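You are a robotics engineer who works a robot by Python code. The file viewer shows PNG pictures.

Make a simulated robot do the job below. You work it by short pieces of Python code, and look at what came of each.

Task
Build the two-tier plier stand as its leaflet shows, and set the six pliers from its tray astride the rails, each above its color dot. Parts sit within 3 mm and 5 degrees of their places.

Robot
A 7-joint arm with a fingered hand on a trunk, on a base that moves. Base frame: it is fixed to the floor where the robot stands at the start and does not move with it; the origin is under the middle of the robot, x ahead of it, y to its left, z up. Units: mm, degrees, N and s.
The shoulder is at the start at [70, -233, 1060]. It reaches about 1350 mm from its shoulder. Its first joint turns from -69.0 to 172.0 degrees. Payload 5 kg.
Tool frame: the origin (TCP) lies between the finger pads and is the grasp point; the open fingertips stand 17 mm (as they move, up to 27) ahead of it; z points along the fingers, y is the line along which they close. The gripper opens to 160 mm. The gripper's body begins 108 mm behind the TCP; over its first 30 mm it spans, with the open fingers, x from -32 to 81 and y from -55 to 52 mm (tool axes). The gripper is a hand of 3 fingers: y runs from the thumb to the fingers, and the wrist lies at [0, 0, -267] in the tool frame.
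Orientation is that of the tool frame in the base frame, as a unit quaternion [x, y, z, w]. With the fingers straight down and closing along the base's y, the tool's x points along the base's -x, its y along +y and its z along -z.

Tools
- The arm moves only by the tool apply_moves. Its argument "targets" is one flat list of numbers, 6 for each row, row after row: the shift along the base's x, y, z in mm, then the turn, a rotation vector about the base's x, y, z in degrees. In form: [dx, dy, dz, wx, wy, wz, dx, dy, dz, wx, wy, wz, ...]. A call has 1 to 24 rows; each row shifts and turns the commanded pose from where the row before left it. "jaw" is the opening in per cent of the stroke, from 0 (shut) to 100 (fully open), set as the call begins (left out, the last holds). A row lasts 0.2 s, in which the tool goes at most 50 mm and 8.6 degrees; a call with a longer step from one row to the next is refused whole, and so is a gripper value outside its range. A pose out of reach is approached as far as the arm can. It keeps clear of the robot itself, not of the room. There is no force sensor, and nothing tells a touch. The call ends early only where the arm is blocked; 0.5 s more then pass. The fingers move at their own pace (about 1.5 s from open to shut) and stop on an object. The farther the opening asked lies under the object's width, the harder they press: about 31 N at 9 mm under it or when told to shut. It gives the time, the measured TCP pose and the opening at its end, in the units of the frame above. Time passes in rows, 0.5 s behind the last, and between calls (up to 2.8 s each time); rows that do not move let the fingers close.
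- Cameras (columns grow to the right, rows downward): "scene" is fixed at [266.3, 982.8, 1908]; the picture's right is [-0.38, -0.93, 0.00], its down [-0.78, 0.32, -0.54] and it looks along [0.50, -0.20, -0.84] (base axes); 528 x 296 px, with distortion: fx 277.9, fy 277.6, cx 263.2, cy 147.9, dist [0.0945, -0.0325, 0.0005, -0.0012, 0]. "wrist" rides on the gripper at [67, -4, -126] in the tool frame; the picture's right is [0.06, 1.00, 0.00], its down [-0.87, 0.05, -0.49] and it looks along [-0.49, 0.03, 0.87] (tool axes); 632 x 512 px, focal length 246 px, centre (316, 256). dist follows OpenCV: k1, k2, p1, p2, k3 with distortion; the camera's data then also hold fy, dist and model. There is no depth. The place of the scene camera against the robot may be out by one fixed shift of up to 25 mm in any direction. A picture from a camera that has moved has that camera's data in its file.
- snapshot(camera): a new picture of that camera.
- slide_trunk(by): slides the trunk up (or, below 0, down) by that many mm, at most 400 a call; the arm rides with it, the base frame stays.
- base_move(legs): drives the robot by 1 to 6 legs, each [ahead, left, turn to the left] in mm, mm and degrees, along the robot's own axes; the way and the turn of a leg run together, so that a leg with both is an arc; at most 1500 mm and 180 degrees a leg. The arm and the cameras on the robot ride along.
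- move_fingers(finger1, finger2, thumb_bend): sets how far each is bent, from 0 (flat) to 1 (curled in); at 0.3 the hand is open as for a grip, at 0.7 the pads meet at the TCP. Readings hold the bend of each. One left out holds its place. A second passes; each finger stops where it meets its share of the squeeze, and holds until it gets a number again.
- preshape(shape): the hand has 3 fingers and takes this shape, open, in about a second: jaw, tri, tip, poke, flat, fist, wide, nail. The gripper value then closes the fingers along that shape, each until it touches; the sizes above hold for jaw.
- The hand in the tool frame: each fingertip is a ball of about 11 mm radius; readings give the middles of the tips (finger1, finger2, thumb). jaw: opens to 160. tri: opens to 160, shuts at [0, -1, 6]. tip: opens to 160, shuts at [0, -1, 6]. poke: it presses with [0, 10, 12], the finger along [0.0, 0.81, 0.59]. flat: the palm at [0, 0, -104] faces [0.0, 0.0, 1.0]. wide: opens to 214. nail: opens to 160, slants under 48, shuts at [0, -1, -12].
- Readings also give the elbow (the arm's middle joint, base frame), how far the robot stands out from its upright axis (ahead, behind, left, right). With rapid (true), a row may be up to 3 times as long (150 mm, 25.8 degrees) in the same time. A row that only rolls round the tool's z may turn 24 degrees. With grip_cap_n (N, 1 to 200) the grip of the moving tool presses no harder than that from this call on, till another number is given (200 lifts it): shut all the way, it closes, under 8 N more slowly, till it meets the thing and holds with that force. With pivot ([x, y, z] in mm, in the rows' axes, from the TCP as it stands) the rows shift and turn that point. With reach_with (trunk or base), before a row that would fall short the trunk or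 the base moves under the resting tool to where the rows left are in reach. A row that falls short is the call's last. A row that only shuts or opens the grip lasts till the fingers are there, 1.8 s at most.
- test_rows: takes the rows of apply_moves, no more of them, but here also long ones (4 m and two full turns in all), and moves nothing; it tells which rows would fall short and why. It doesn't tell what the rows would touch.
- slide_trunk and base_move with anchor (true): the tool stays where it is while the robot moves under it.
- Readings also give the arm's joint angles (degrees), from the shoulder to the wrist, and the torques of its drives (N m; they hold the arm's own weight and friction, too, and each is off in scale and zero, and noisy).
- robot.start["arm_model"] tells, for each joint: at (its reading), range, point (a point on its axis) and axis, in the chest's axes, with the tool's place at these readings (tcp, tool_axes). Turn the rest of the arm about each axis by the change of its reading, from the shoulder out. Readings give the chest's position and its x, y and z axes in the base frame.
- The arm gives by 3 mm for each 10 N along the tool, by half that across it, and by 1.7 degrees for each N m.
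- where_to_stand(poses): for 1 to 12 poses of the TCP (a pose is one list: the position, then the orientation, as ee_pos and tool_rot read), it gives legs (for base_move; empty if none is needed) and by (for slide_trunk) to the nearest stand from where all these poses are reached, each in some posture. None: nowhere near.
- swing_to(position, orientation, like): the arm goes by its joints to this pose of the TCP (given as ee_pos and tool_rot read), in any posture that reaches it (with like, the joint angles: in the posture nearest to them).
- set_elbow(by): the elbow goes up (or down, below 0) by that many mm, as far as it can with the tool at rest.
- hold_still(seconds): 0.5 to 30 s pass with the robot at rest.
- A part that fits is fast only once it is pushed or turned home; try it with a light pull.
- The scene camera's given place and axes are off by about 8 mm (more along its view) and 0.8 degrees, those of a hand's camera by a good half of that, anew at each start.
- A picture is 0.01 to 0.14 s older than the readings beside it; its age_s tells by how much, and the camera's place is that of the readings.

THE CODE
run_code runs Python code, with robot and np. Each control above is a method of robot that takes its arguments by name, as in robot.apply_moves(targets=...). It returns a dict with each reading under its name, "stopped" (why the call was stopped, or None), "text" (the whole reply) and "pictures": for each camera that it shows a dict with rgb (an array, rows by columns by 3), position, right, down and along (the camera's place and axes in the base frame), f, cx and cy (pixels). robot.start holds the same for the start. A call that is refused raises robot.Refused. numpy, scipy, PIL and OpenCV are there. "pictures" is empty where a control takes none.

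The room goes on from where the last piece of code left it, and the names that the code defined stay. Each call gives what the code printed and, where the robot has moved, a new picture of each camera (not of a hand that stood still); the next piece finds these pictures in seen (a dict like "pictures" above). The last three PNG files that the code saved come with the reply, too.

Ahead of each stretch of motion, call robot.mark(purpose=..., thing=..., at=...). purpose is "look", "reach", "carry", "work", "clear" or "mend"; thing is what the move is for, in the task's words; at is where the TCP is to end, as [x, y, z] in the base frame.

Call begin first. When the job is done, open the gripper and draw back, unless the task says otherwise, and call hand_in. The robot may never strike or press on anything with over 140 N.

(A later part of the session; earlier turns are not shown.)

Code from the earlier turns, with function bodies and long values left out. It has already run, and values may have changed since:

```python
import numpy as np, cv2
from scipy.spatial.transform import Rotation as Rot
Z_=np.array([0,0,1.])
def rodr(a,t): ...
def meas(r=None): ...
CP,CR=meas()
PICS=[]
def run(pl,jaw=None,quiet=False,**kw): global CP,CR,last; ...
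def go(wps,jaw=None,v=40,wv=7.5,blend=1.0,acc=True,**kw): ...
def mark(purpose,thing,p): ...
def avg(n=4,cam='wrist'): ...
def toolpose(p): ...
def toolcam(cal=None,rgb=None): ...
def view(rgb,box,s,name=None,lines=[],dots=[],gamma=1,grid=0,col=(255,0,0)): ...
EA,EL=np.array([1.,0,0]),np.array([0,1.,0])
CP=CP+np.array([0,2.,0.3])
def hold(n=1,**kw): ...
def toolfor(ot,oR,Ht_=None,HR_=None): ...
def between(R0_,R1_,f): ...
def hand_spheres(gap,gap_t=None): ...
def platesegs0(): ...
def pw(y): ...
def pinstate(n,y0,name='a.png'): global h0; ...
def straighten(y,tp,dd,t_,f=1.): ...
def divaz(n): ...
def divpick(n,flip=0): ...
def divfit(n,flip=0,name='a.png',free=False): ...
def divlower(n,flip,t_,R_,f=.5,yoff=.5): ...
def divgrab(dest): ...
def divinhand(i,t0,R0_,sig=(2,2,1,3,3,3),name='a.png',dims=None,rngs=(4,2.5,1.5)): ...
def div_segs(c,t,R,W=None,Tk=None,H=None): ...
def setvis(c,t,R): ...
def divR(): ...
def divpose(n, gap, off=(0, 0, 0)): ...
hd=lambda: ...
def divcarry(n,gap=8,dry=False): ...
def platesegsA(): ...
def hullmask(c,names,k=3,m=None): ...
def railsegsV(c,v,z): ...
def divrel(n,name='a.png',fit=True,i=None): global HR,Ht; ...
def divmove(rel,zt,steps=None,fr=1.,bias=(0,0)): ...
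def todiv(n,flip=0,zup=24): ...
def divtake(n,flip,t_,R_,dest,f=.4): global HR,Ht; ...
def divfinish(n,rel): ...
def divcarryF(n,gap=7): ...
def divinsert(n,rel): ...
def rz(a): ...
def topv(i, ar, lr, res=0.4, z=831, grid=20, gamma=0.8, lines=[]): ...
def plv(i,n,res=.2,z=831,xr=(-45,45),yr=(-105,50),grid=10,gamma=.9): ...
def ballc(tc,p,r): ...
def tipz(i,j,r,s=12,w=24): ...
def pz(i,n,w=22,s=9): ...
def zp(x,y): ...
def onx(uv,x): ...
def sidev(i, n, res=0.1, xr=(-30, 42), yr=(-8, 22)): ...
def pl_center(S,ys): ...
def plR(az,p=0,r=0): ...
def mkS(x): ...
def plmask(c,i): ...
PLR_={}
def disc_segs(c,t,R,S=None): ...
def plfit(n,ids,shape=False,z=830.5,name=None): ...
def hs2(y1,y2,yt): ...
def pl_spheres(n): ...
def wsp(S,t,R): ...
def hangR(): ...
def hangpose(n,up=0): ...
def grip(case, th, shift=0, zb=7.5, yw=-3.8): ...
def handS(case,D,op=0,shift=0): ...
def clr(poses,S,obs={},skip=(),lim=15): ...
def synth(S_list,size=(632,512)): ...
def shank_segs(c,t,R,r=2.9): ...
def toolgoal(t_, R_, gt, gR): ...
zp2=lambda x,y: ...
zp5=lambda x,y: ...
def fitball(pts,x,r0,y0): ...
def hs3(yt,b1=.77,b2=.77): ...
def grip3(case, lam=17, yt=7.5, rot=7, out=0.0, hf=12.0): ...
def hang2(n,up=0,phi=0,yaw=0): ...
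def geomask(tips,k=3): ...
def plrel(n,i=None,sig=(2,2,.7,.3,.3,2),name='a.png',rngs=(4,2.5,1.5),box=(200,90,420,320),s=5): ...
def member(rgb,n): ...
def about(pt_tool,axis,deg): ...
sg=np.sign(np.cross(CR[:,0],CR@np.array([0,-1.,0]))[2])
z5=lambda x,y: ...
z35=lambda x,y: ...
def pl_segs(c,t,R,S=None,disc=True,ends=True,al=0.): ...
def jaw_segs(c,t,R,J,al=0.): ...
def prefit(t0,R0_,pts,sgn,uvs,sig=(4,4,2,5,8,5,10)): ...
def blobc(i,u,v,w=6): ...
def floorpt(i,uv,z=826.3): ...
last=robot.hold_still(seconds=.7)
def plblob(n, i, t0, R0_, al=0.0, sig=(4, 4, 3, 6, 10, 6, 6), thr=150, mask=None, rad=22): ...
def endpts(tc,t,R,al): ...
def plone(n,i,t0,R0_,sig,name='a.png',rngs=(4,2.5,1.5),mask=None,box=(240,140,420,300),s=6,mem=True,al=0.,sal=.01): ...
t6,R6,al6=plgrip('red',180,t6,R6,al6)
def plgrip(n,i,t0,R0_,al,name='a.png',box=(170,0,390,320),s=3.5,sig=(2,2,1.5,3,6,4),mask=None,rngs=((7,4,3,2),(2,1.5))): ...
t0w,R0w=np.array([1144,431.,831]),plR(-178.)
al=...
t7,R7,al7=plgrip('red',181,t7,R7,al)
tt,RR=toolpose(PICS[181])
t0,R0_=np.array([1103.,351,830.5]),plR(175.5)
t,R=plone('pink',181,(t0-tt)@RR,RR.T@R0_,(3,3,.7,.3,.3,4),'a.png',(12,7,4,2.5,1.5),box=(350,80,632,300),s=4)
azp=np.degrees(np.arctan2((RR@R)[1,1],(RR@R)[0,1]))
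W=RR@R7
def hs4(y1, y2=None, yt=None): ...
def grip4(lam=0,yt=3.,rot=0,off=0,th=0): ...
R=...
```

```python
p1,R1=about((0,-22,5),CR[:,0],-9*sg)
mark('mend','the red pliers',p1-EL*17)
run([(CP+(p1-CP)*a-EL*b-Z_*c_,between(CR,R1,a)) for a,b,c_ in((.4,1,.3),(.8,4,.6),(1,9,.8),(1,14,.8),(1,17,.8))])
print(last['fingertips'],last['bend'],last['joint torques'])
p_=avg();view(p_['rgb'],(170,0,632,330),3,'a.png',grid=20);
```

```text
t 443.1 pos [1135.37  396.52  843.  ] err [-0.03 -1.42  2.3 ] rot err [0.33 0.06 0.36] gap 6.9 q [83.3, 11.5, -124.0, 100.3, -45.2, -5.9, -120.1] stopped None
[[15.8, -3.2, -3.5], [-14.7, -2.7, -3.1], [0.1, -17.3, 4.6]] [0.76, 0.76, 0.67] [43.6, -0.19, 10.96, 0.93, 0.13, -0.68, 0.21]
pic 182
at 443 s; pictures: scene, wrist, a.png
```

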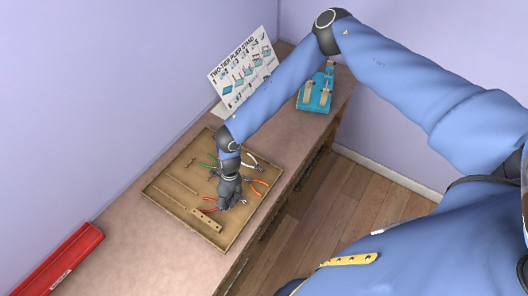

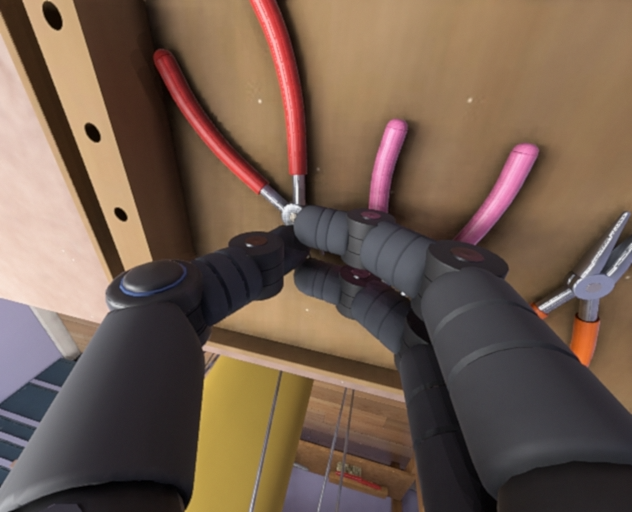

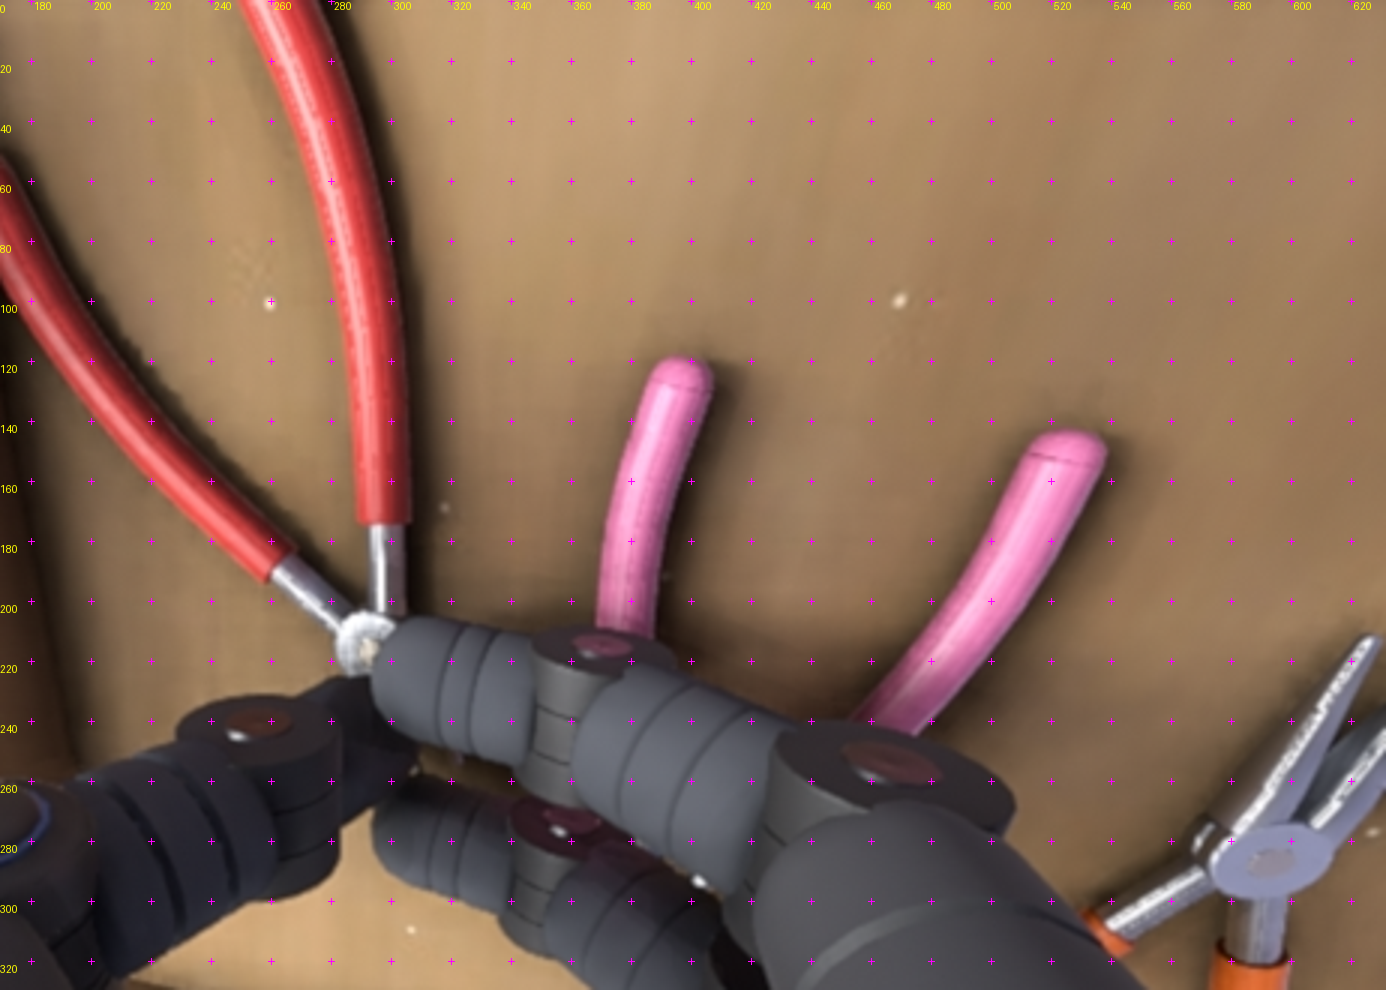

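```python
tt,RR=toolpose(PICS[182]);t0w,R0w=np.array([1146,412.,830.5]),plR(-158.)
z3=lambda x,y:(x/3-.5+170,y/3-.5)
t7,R7,al=prefit((t0w-tt)@RR,RR.T@R0w,[(0,0,4),(11.4,-19.7,0),(-11.4,-19.7,0),(26.2,-89.5,0)],[0,-1,1,-1],[z3(369,648),z3(283,568),z3(384,523),(163,58)],(6,6,1,1,1,8,.5))
t7,R7,al7=plgrip('red',182,t7,R7,0,box=(130,0,390,300))
W=RR@R7;azr=np.degrees(np.arctan2(W[1,1],W[0,1]));PLR_['red']=(np.array([*(tt+RR@t7)[:2],830.5]),plR(azr));print(PLR_['red'][0],azr)
for yt,rot,off in ((3,5,-1.5),(5,5,-1),(3,0,-1.5),(5,0,-2)):
    gt,gR=grip4(yt=yt,rot=rot,off=off);p,R=toolfor(*PLR_['red'],gt,gR)
    obs={'pink':wsp(pl_spheres('pink'),*PLR_['pink']),'self':wsp(pl_spheres('red'),*PLR_['red'])}
    print(yt,rot,off,{a:(b[0],b[2]) for a,b in clr([(p,R)],hs4(22),obs,lim=12,skip=('table',)).items()},[((np.array(q)-gt)@gR).round(1) for q in((15,22,-12),(-15,22,-12),(0,-22.5,-12.8))])
```

```text
[ 1.  -2.7 -0.6 -1.1  0.2  5.7  0.1] [ 1.1  1.8 -2.4 -0.4  0.6 -1.3  0.5  0.2]
d [-0.63  0.    1.93  1.76 -1.19  0.81 -0.04] hinge 0.4 n [197, 8] ends [-0.4]
d [-0.23 -0.02  0.53  0.25  0.05  0.11 -0.05] hinge 0.5 n [197, 8] ends [-0.3]
world [1148.54  413.16  832.35] pitch 0.9 roll 0.9 tips in plier [[-13.0, 4.5, 14.9], [1.0, 31.6, 14.1], [8.0, 11.0, 9.9]]
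[1148.54  413.16  830.5 ] -151.33786839611128
3 5 -1.5 {'pink': (1.9, [0, -41, -21]), 'self': (3.5, [-20, 14, 0]), 'holder': (6.0, [-15, 59, -42])} [array([22.1, 20. ,  8.6]), array([24.7, -9.9,  8.6]), array([-20.9,   1.2,   9.4])]
5 5 -1 {'pink': (1.5, [0, -36, -19]), 'self': (4.6, [-20, 14, 0]), 'holder': (7.2, [-15, 59, -42])} [array([21.6, 21.9,  8.6]), array([24.2, -7.9,  8.6]), array([-21.4,   3.1,   9.4])]
3 0 -1.5 {'pink': (1.4, [0, -36, -19]), 'self': (1.5, [-20, 14, 0]), 'holder': (4.7, [-15, 59, -42])} [array([23.5, 18. ,  8.6]), array([ 23.5, -12. ,   8.6]), array([-21. ,   3. ,   9.4])]
5 0 -2 {'pink': (1.3, [0, -41, -21]), 'self': (3.2, [-20, 14, 0]), 'holder': (5.1, [-15, 59, -42])} [array([24. , 20. ,  8.6]), array([ 24. , -10. ,   8.6]), array([-20.5,   5. ,   9.4])]
at 443 s; pictures: a.png
```

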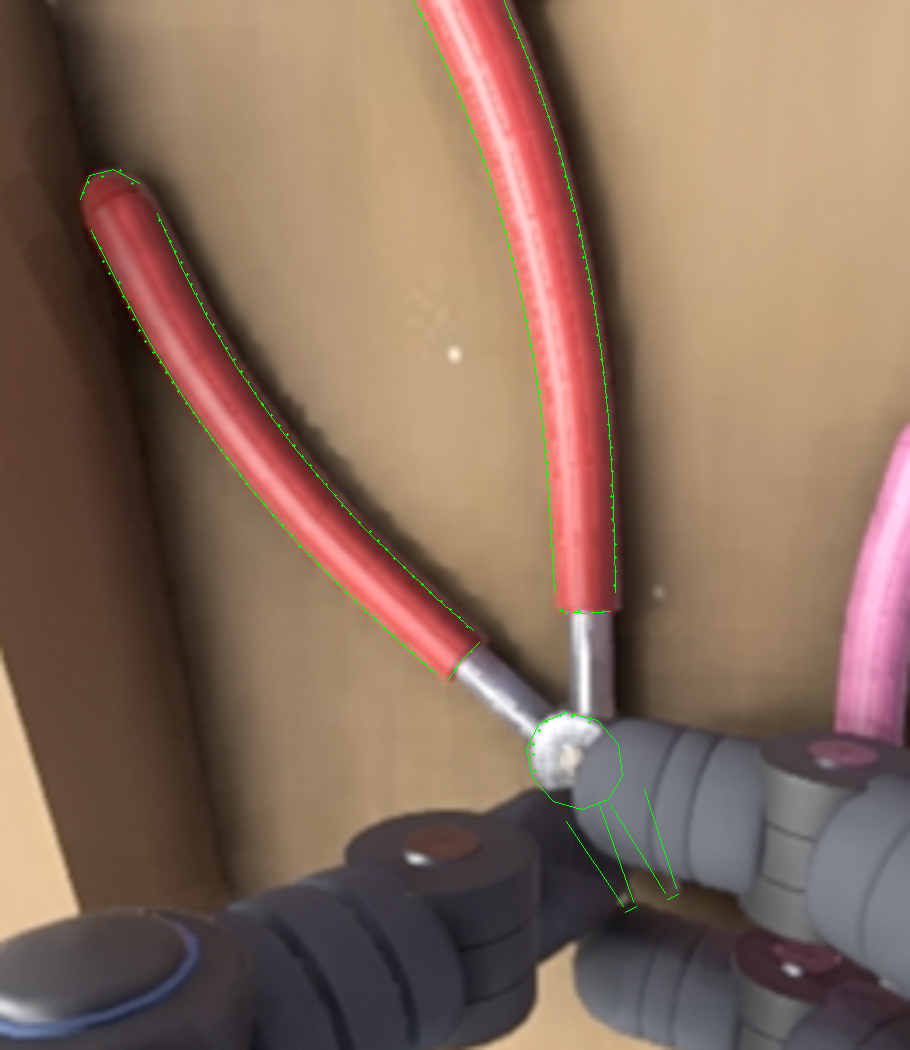

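```python
gt,gR=grip4(yt=4,rot=5,off=-1.2);pg,Rg=toolfor(*PLR_['red'],gt,gR);pre=pg+Z_*42
M=CR.T@Rg;roll=np.degrees(np.arctan2(M[1,0]-M[0,1],M[0,0]+M[1,1]));roll=roll+360 if roll<0 else roll;print(roll,pre)
mark('reach','the red pliers',pg)
Ra=Rg@rodr(Z_,np.radians(-roll+10));p0=CP.copy();R0_=CR.copy()
up=[(p0+(pre-p0)*[a,a,b],between(R0_,Ra,a)) for a,b in((0,.15),(.15,.45),(.5,.78),(.85,.95),(1,1))]
run(up)
w=np.array([.4,.8,1,1,1,1,1,.8,.4]);ang=np.cumsum(w)/w.sum()*(roll-10)
run([(pre,Ra@rodr(Z_,np.radians(a))) for a in ang],jaw=14,grip_cap_n=18)
print(last['shape'],last['fingertips'],last['bend'],last['finger_gap'])
p_=avg();view(p_['rgb'],(0,120,632,400),2.5,'a.png',gamma=.6,grid=20);
```

```text
146.39598311673356 [1144.37  412.24  869.1 ]
t 444.7 pos [1142.54  409.55  868.5 ] err [-1.83 -2.68 -0.6 ] rot err [ 0.36 -0.02  0.05] gap 9.9 q [85.8, 3.5, -122.6, 100.3, -58.0, -9.8, -99.8] stopped None
t 446.9 pos [1140.91  410.55  871.1 ] err [-3.45 -1.69  2.  ] rot err [ 0.23  0.11 -0.12] gap 21.3 q [74.9, 8.5, -107.8, 98.5, -72.3, -17.8, 31.0] stopped None
nail [[15.0, 22.4, -11.9], [-15.1, 22.5, -12.0], [0.2, -23.2, -13.3]] [0.7, 0.7, 0.55] 21.3
pic 183
at 447 s; pictures: scene, wrist, a.png
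```

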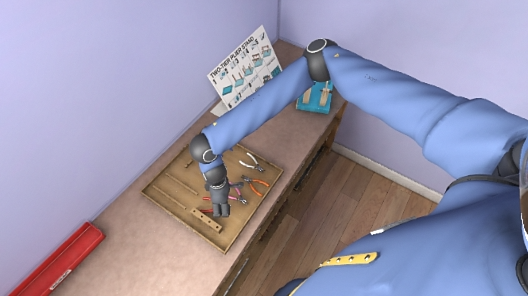

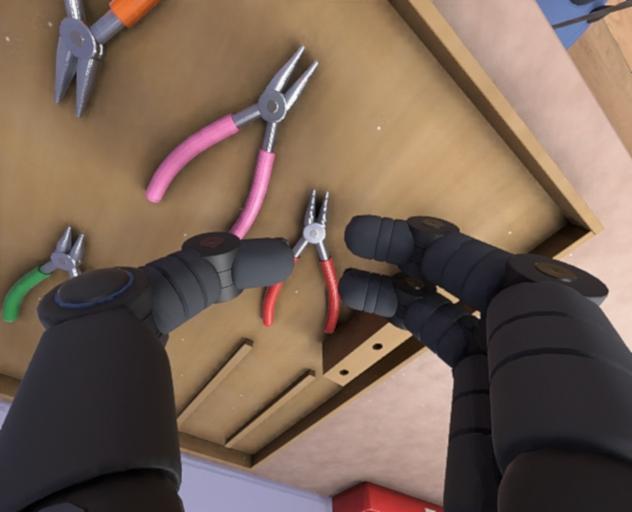

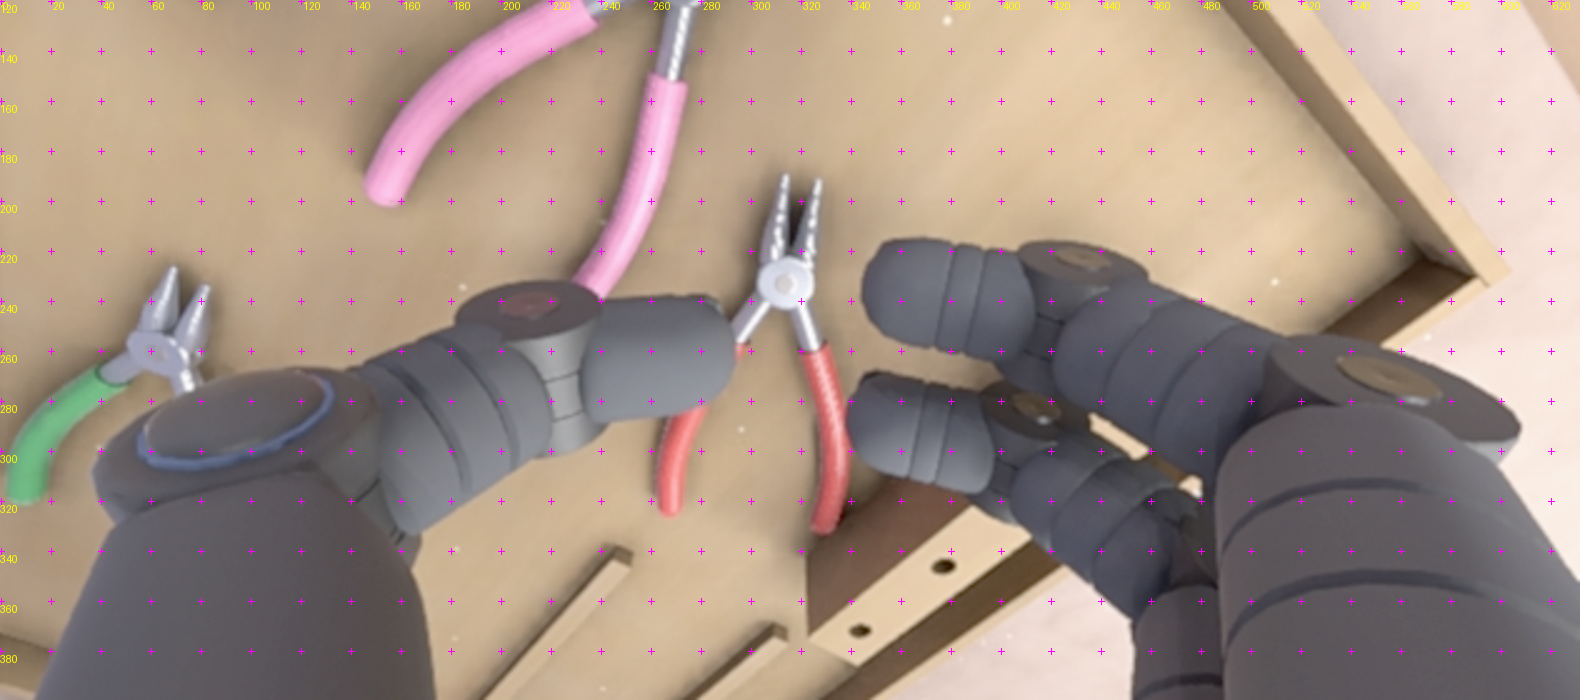

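```python
geomask3=geomask
def geomask(tips,k=3):
    if tips[2][2]>-5: return geomask3(tips,k)
    tc=toolcam();S=hs4(tips[0][1],tips[1][1],tips[2][1])[:54].copy();m=np.zeros((512,632),np.uint8);S[:,3]+=.3
    for s_ in S:
        if (s_[:3]-tc['position'])@tc['along']>s_[3]+6: cv2.fillPoly(m,[np.clip(ballc(tc,s_[:3],s_[3]),-2000,2000).round().astype(np.int32)],1)
    return cv2.dilate(m,np.ones((k,k)))==0
BX=(220,150,420,360)
t_,R_=plrel('red',183,sig=(3,3,.7,.3,.3,3),rngs=(7,4,2.5,1.5),box=BX,name='b.png')
d,Rd=toolgoal(t_,R_,gt,gR);print(d,Rot.from_matrix(Rd).as_rotvec(degrees=True))
Rd=between(np.eye(3),Rd,.8)
go([(CP+d*[.7,.7,1]+Z_*7,Rd@CR)],v=14)
print(last['fingertips'],last['joint torques'])
t_,R_=plrel('red',sig=(3,3,.7,.3,.3,3),rngs=(7,4,2.5,1.5),box=BX);d,Rd=toolgoal(t_,R_,gt,gR);print(d,Rot.from_matrix(Rd).as_rotvec(degrees=True))
```

```text
d [-0.63  0.39  0.08 -0.21 -0.06 -0.19  0.06] hinge 0.0 n [47, 13] ends [-1.3  0.2]
plier at [1148.5   412.41  830.58] az -151.5 | f1 [22.2 23.7 51.6] f2 [24.9 -6.3 51.6] thumb [-22.    4.9  52.8]
[  2.47   1.38 -43.  ] [-0.02 -0.27 -0.09]
t 448.2 pos [1144.13  410.64  834.6 ] err [-1.96 -2.56  1.5 ] rot err [0.36 0.33 0.21] gap 21.3 q [72.9, 7.8, -109.6, 95.1, -69.5, -18.8, 28.0] stopped None
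[[15.0, 22.4, -11.9], [-15.1, 22.5, -12.0], [0.2, -23.2, -13.3]] [44.63, -4.74, 15.87, 4.78, 0.73, -0.34, 0.15]
pic 184
d [ 0.1   0.05 -0.14 -0.47 -0.16 -0.09 -0.1 ] hinge -0.0 n [77, 19] ends [-2.1  0.5]
plier at [1148.41  412.47  830.36] az -151.6 | f1 [21.1 21.4 16.3] f2 [24.  -8.6 16.2] thumb [-22.9   2.3  17.4]
[-0.13  1.07 -7.6 ] [ 0.1  -0.51 -0.43]
at 448 s; pictures: scene, wrist, b.png, a.png
```

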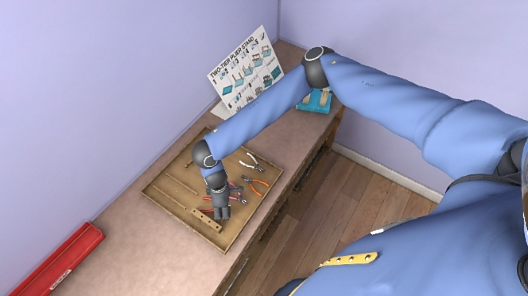

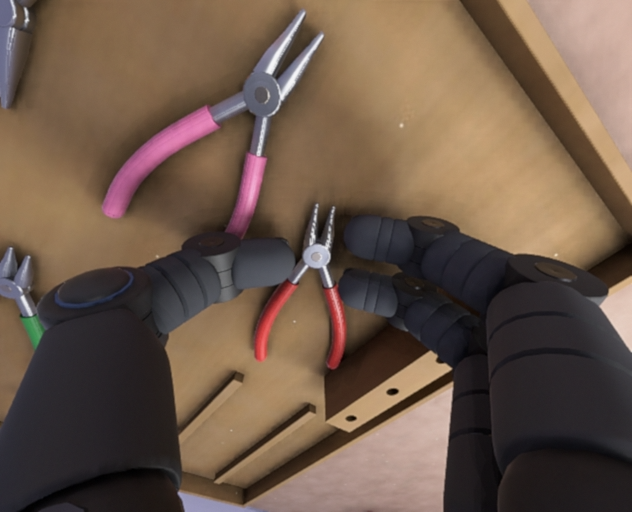

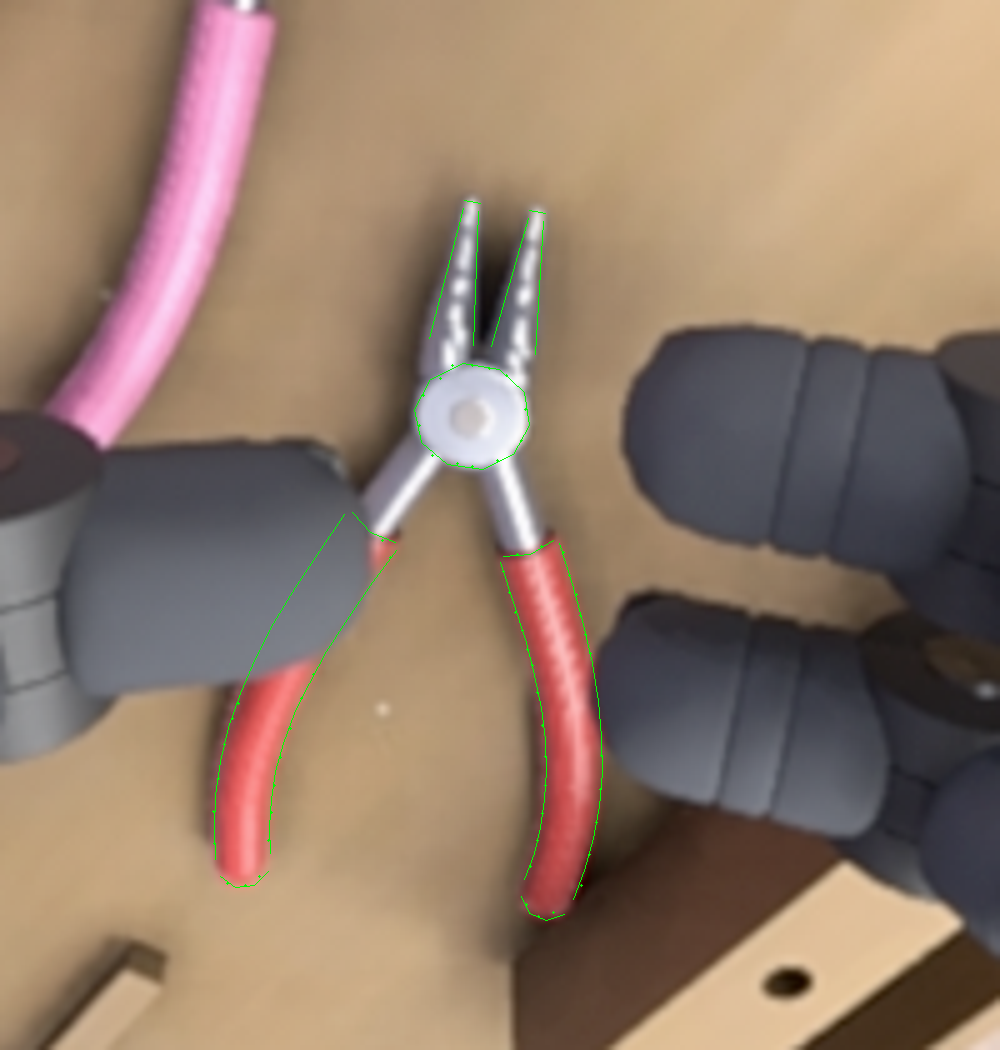

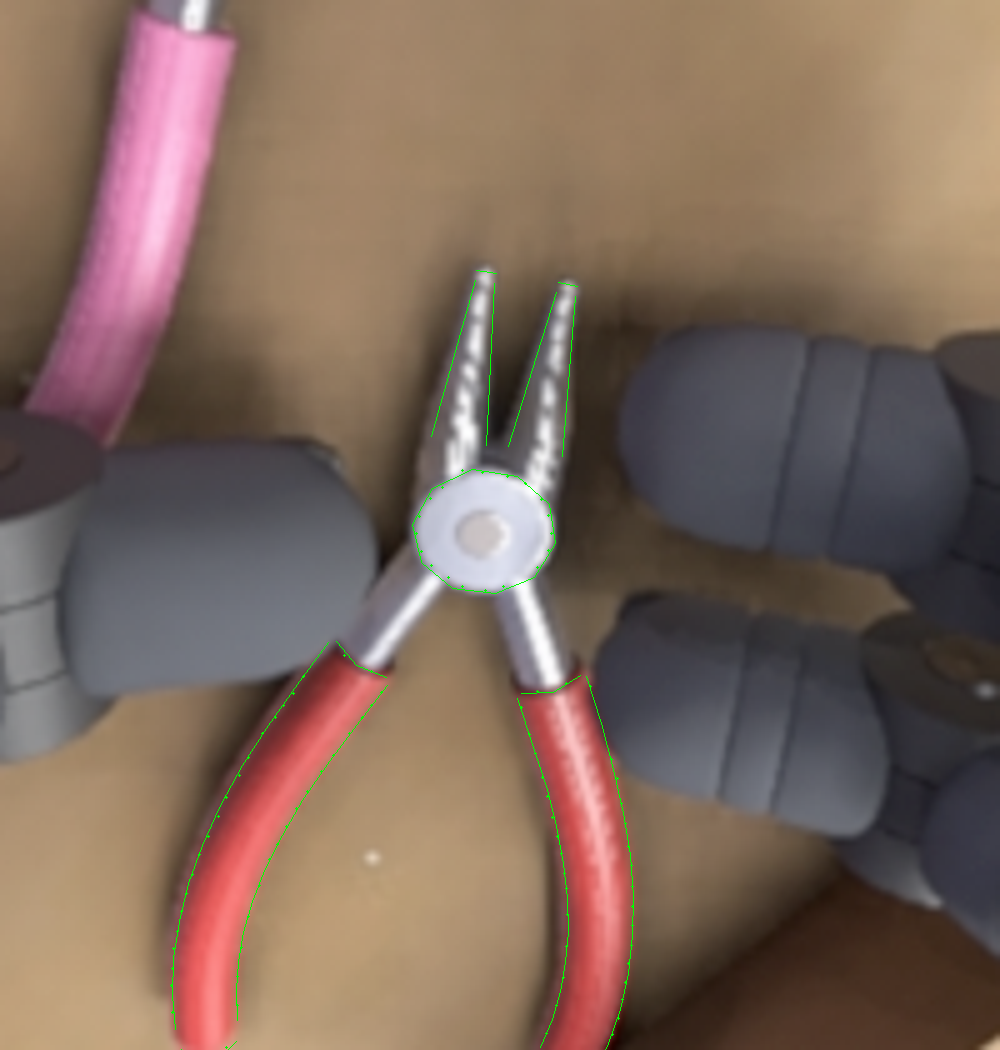

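```python
import inspect
print(meas(),CP)
avg();t_,R_=plrel('red',name='a.png')
from PIL import Image
Image.fromarray(robot.snapshot(camera='scene')['pictures']['scene']['rgb']).resize((1584,888),Image.LANCZOS).save('s.png')
```

```text
(array([1144.13,  410.64,  834.6 ]), array([[-0.83, -0.56, -0.  ],
       [-0.56,  0.83,  0.01],
       [-0.  ,  0.01, -1.  ]])) [1146.09  413.2   833.1 ]
pic 185
pic 186
d [ 0.04 -0.03 -0.17 -0.44 -0.15 -0.04 -0.12] hinge -0.0 n [77, 20] ends [-2.2  0.5]
plier at [1148.42  412.52  830.33] az -151.7 | f1 [21.  21.4 16.3] f2 [24.  -8.5 16.2] thumb [-23.    2.3  17.4]
at 448 s; pictures: a.png, s.png
```

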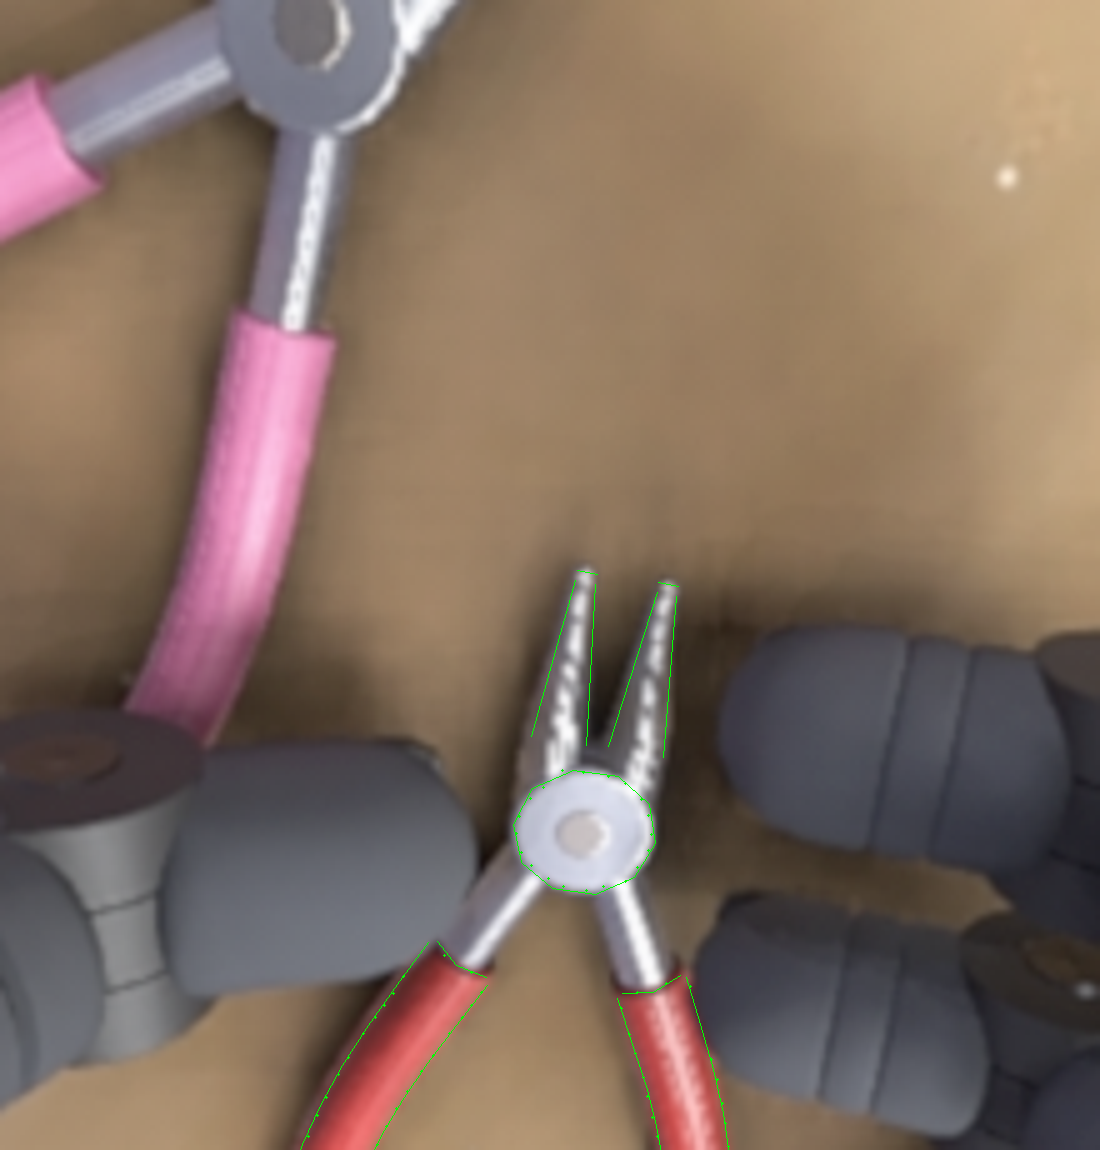

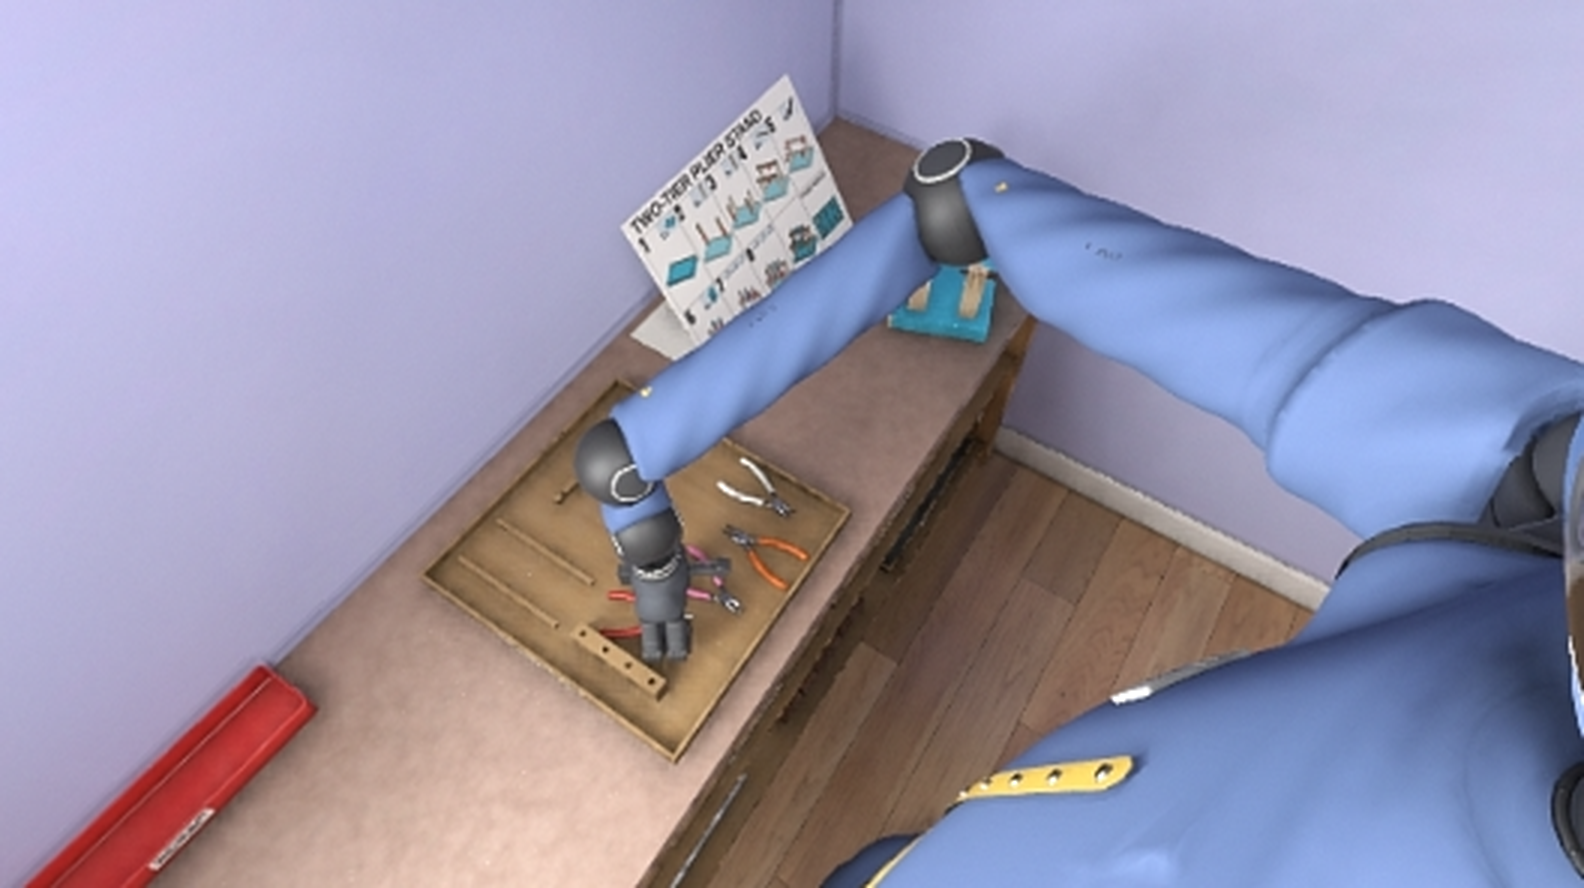

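```python
mp,mR=meas()
print(clr([(mp+d,mR)],hs4(22.5),obs={m:wsp(pl_spheres(m),*PLR_[m]) for m in ['pink','red']}))
print(last['text'][-1500:])
r=go([(CP+d+np.array([0,0,-0.6]),CR)],v=5)
print(r['text'][-1500:])
avg();t_,R_=plrel('red',name='a.png')
```

```text
{'pink': (1.1, 0, [0, -41, -21]), 'table': (3.4, 0, [5, -15, 0]), 'red': (4.7, 0, [-20, 15, 0]), 'holder': (7.3, 0, [-15, 59, -42])}
time: 448.2
ee_pos: [708.6, 987.7, 834.6]
tool_rot: [-0.562, 0.827, 0.003, -0.001]
finger_gap: 21.3
shape: nail
bend: [0.7, 0.7, 0.55]
fingertips: [[15.0, 22.4, -11.9], [-15.1, 22.5, -12.0], [0.2, -23.2, -13.3]]
joint angles: [72.9, 7.8, -109.6, 95.1, -69.5, -18.8, 28.0]
joint torques: [44.63, -4.74, 15.87, 4.78, 0.73, -0.34, 0.15]
elbow: [792.5, 599.1, 1346.3]
joints allow a turn about the tool's z of: [150.0, -220.0]
trunk travel left (down, up): [-914.0, 26.0]
robot x, y, heading: [149.4, 767.4, 9.5]
stands out: [688.0, 280.0, 280.0, 355.0]
chest position: [159.0, 767.8, 1522.1]
chest axes: [[0.9859, 0.1672, -0.0048], [-0.1672, 0.9859, 0.0017], [0.005, -0.0009, 1.0]]
t 449.3 pos [1144.54  413.52  827.7 ] err [-1.42 -0.76  2.8 ] rot err [0.02 0.33 0.37] gap 21.3 q [72.4, 7.6, -109.9, 94.6, -69.2, -19.3, 27.7] stopped None
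time: 449.3
ee_pos: [707.3, 990.3, 827.7]
tool_rot: [-0.563, 0.826, 0.0, -0.001]
finger_gap: 21.3
shape: nail
bend: [0.7, 0.7, 0.55]
fingertips: [[15.0, 22.4, -11.9], [-15.1, 22.5, -12.0], [0.2, -23.2, -13.3]]
joint angles: [72.4, 7.6, -109.9, 94.6, -69.2, -19.3, 27.7]
joint torques: [43.42, -4.53, 14.46, 4.84, 0.56, -0.34, 0.06]
elbow: [789.4, 599.4, 1339.6]
joints allow a turn about the tool's z of: [150.0, -220.0]
trunk travel left (down, up): [-914.0, 26.0]
robot x, y, heading: [149.4, 767.4, 9.5]
stands out: [686.0, 280.0, 280.0, 353.0]
chest position: [158.7, 767.9, 1522.2]
chest axes: [[0.9859, 0.1672, -0.0046], [-0.1672, 0.9859, 0.0016], [0.0048, -0.0008, 1.0]]
pic 187
pic 188
d [ 0.71  0.04 -0.37 -0.24 -0.08  0.21 -0.11] hinge -0.0 n [83, 19] ends [-1.4  1.2]
plier at [1148.05  413.13  830.13] az -151.5 | f1 [22.8 20.9  9.1] f2 [25.7 -9.1  9. ] thumb [-21.2   1.9  10.4]
at 449 s; pictures: scene, wrist, a.png
```

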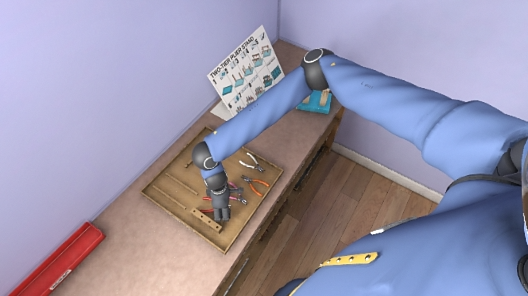

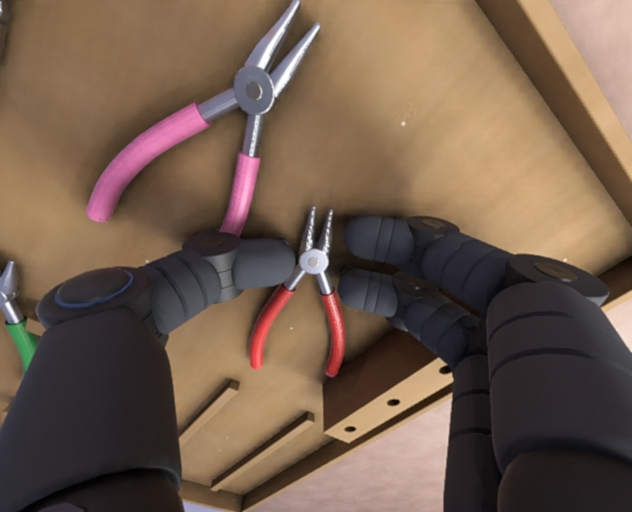

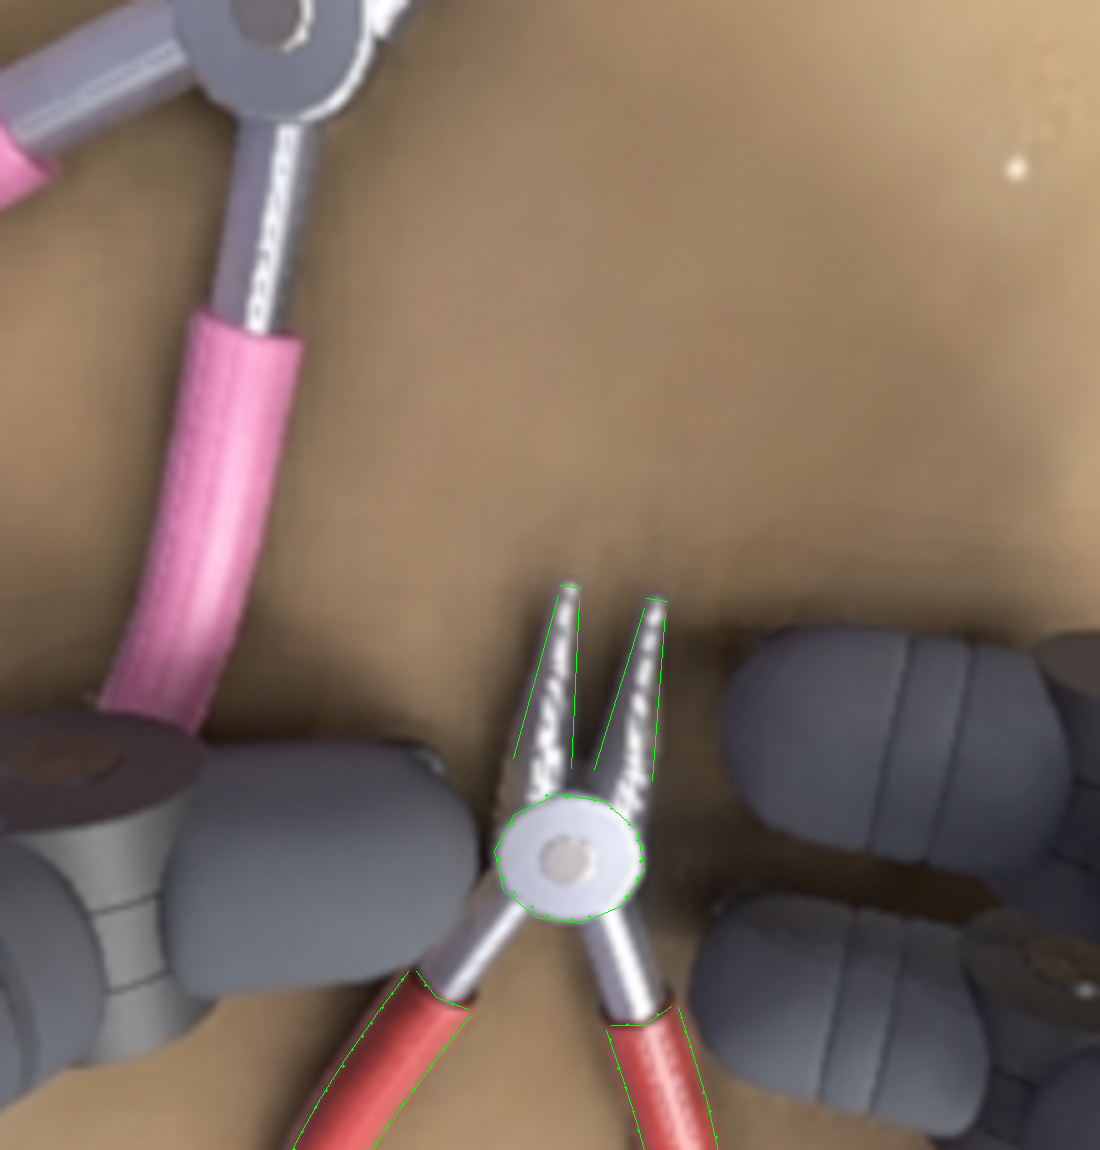

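```python
r=run([(CP+np.array([0,0,-0.6]),CR)],jaw=0,grip_cap_n=8)
print(r['text'][-1200:])
avg();tg,Rg,al=plgrip('red',len(PICS)-1,t_,R_,0,box=BX)
```

```text
t 450.4 pos [1144.81  413.21  827.2 ] err [-1.15 -1.06  2.9 ] rot err [-0.22 -0.01  0.37] gap 10.4 q [72.4, 7.5, -110.0, 94.6, -69.2, -19.6, 27.9] stopped None
time: 450.4
ee_pos: [707.7, 990.2, 827.2]
tool_rot: [-0.563, 0.826, -0.002, 0.002]
finger_gap: 10.4
shape: nail
bend: [0.73, 0.72, 0.58]
fingertips: [[14.5, 13.6, -11.8], [-14.8, 16.0, -12.2], [0.8, -18.1, -14.2]]
joint angles: [72.4, 7.5, -110.0, 94.6, -69.2, -19.6, 27.9]
joint torques: [42.92, -3.83, 14.81, 4.82, 0.86, -0.31, 0.18]
elbow: [789.6, 601.2, 1343.7]
joints allow a turn about the tool's z of: [150.0, -220.0]
trunk travel left (down, up): [-914.0, 26.0]
robot x, y, heading: [149.4, 767.4, 9.5]
stands out: [687.0, 280.0, 280.0, 353.0]
chest position: [158.7, 767.8, 1522.1]
chest axes: [[0.9859, 0.1672, -0.0046], [-0.1672, 0.9859, 0.0016], [0.0048, -0.0009, 1.0]]
pic 189
d [ 0.38 -2.14 -1.43 -0.78 -0.48 -1.47 -0.05] hinge -0.4 n [78, 14] ends [-0.9  0.8]
d [ 0.12 -0.5  -0.86 -0.37 -0.06 -0.07 -0.04] hinge -0.5 n [78, 14] ends [-0.9  0.6]
world [1150.72  414.77  827.36] pitch -1.6 roll 0.3 tips in plier [[13.1, 22.3, 11.6], [19.0, -6.5, 11.2], [-16.7, 4.9, 13.8]]
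at 450 s; pictures: scene, wrist, a.png
```

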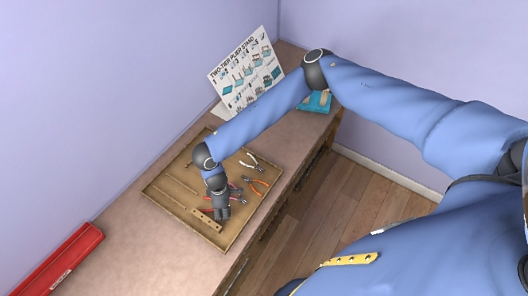

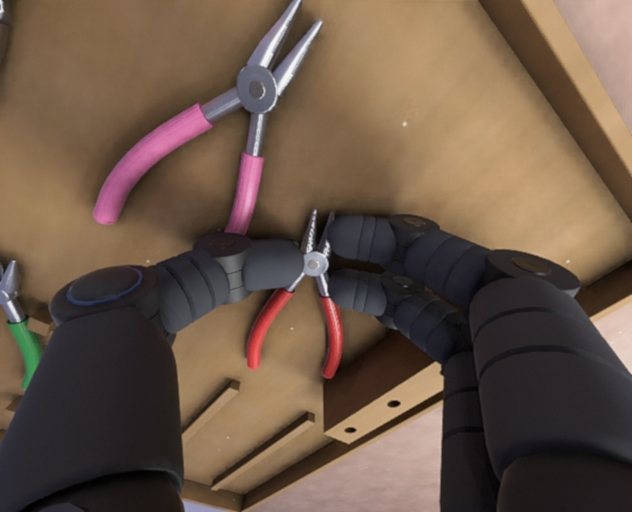

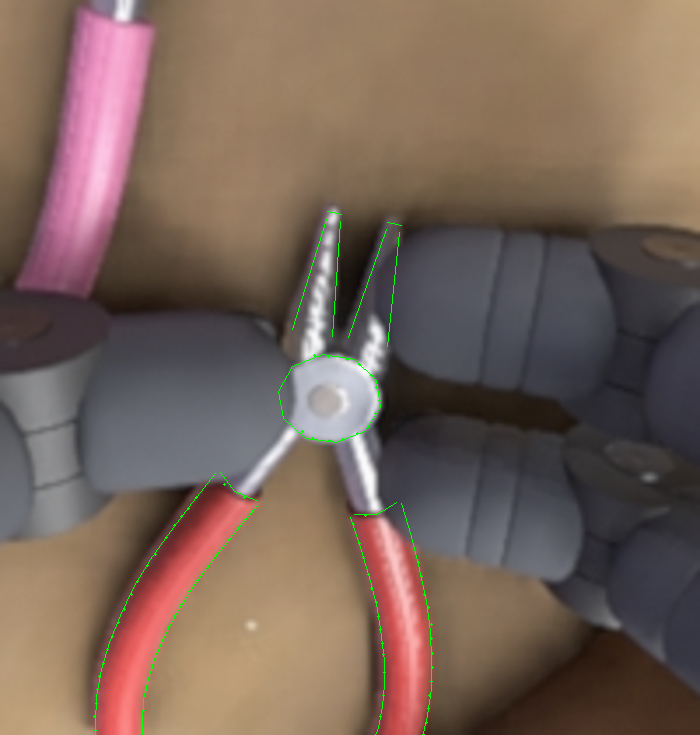

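```python
r=hold(2)
print(r['fingertips'],r['bend'],r['joint torques'])
avg();tg,Rg,al=plgrip('red',len(PICS)-1,t_,R_,0,box=BX,sig=(2,2,.7,1,1,4))
```

```text
t 451.0 pos [1144.73  413.26  827.4 ] err [-1.23 -1.01  3.1 ] rot err [-0.1  -0.01  0.37] gap 9.6 q [72.4, 7.5, -109.9, 94.6, -69.2, -19.6, 27.8] stopped None
[[14.5, 13.6, -11.8], [-14.7, 15.6, -10.7], [0.8, -18.1, -14.2]] [0.73, 0.72, 0.58] [42.34, -5.18, 15.11, 4.37, 0.58, -0.19, 0.25]
pic 190
d [ 0.54 -1.69 -0.71 -0.29 -0.48 -2.83 -0.06] hinge -0.2 n [76, 14] ends [-1.   2.3]
d [ 0.03 -0.24 -0.45 -0.35  0.34 -0.02 -0.06] hinge -0.3 n [78, 14] ends [-1.   0.6]
world [1149.97  414.58  828.66] pitch -1.1 roll 0.0 tips in plier [[12.4, 22.0, 10.4], [18.6, -6.6, 8.8], [-17.0, 3.9, 12.5]]
at 451 s; pictures: scene, wrist, a.png
```

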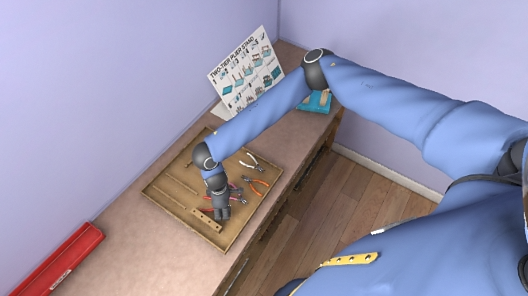

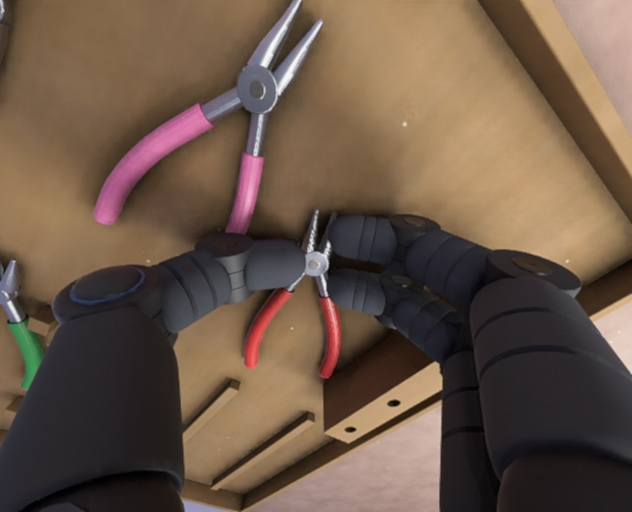

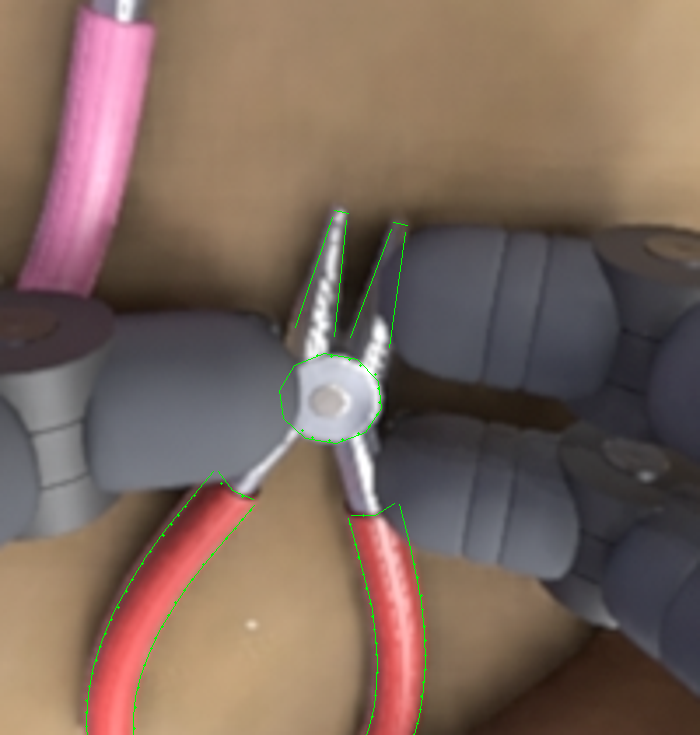

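```python
mark('carry','red pliers',hangpose('red')[0])
r=go([(CP+np.array([0,0,19]),CR)],v=6)
print(r['fingertips'],r['bend'],r['joint torques'])
avg();tg,Rg,al=plgrip('red',len(PICS)-1,tg,Rg,0,box=BX)
```

```text
t 452.3 pos [1145.37  413.31  844.7 ] err [-0.59 -0.96  1.4 ] rot err [0.02 0.22 0.21] gap 8.6 q [73.3, 7.7, -109.1, 95.8, -70.4, -18.8, 28.9] stopped None
[[14.3, 14.0, -10.6], [-14.7, 15.6, -10.7], [0.1, -16.7, -13.2]] [0.73, 0.73, 0.58] [45.48, -5.29, 15.86, 4.52, 0.35, -0.29, 0.09]
pic 191
d [ 0.1  -0.34 -0.96  1.22 -0.15 -1.24  0.02] hinge 0.4 n [72, 13] ends [0.7 0.4]
d [ 0.03 -0.15 -0.25 -0.13  0.09 -0.01  0.02] hinge 0.4 n [72, 13] ends [ 0.7 -0.1]
world [1151.34  414.94  844.42] pitch 0.2 roll 0.2 tips in plier [[12.3, 22.9, 9.9], [18.6, -5.5, 10.1], [-15.7, 3.8, 12.7]]
at 452 s; pictures: scene, wrist, a.png
```

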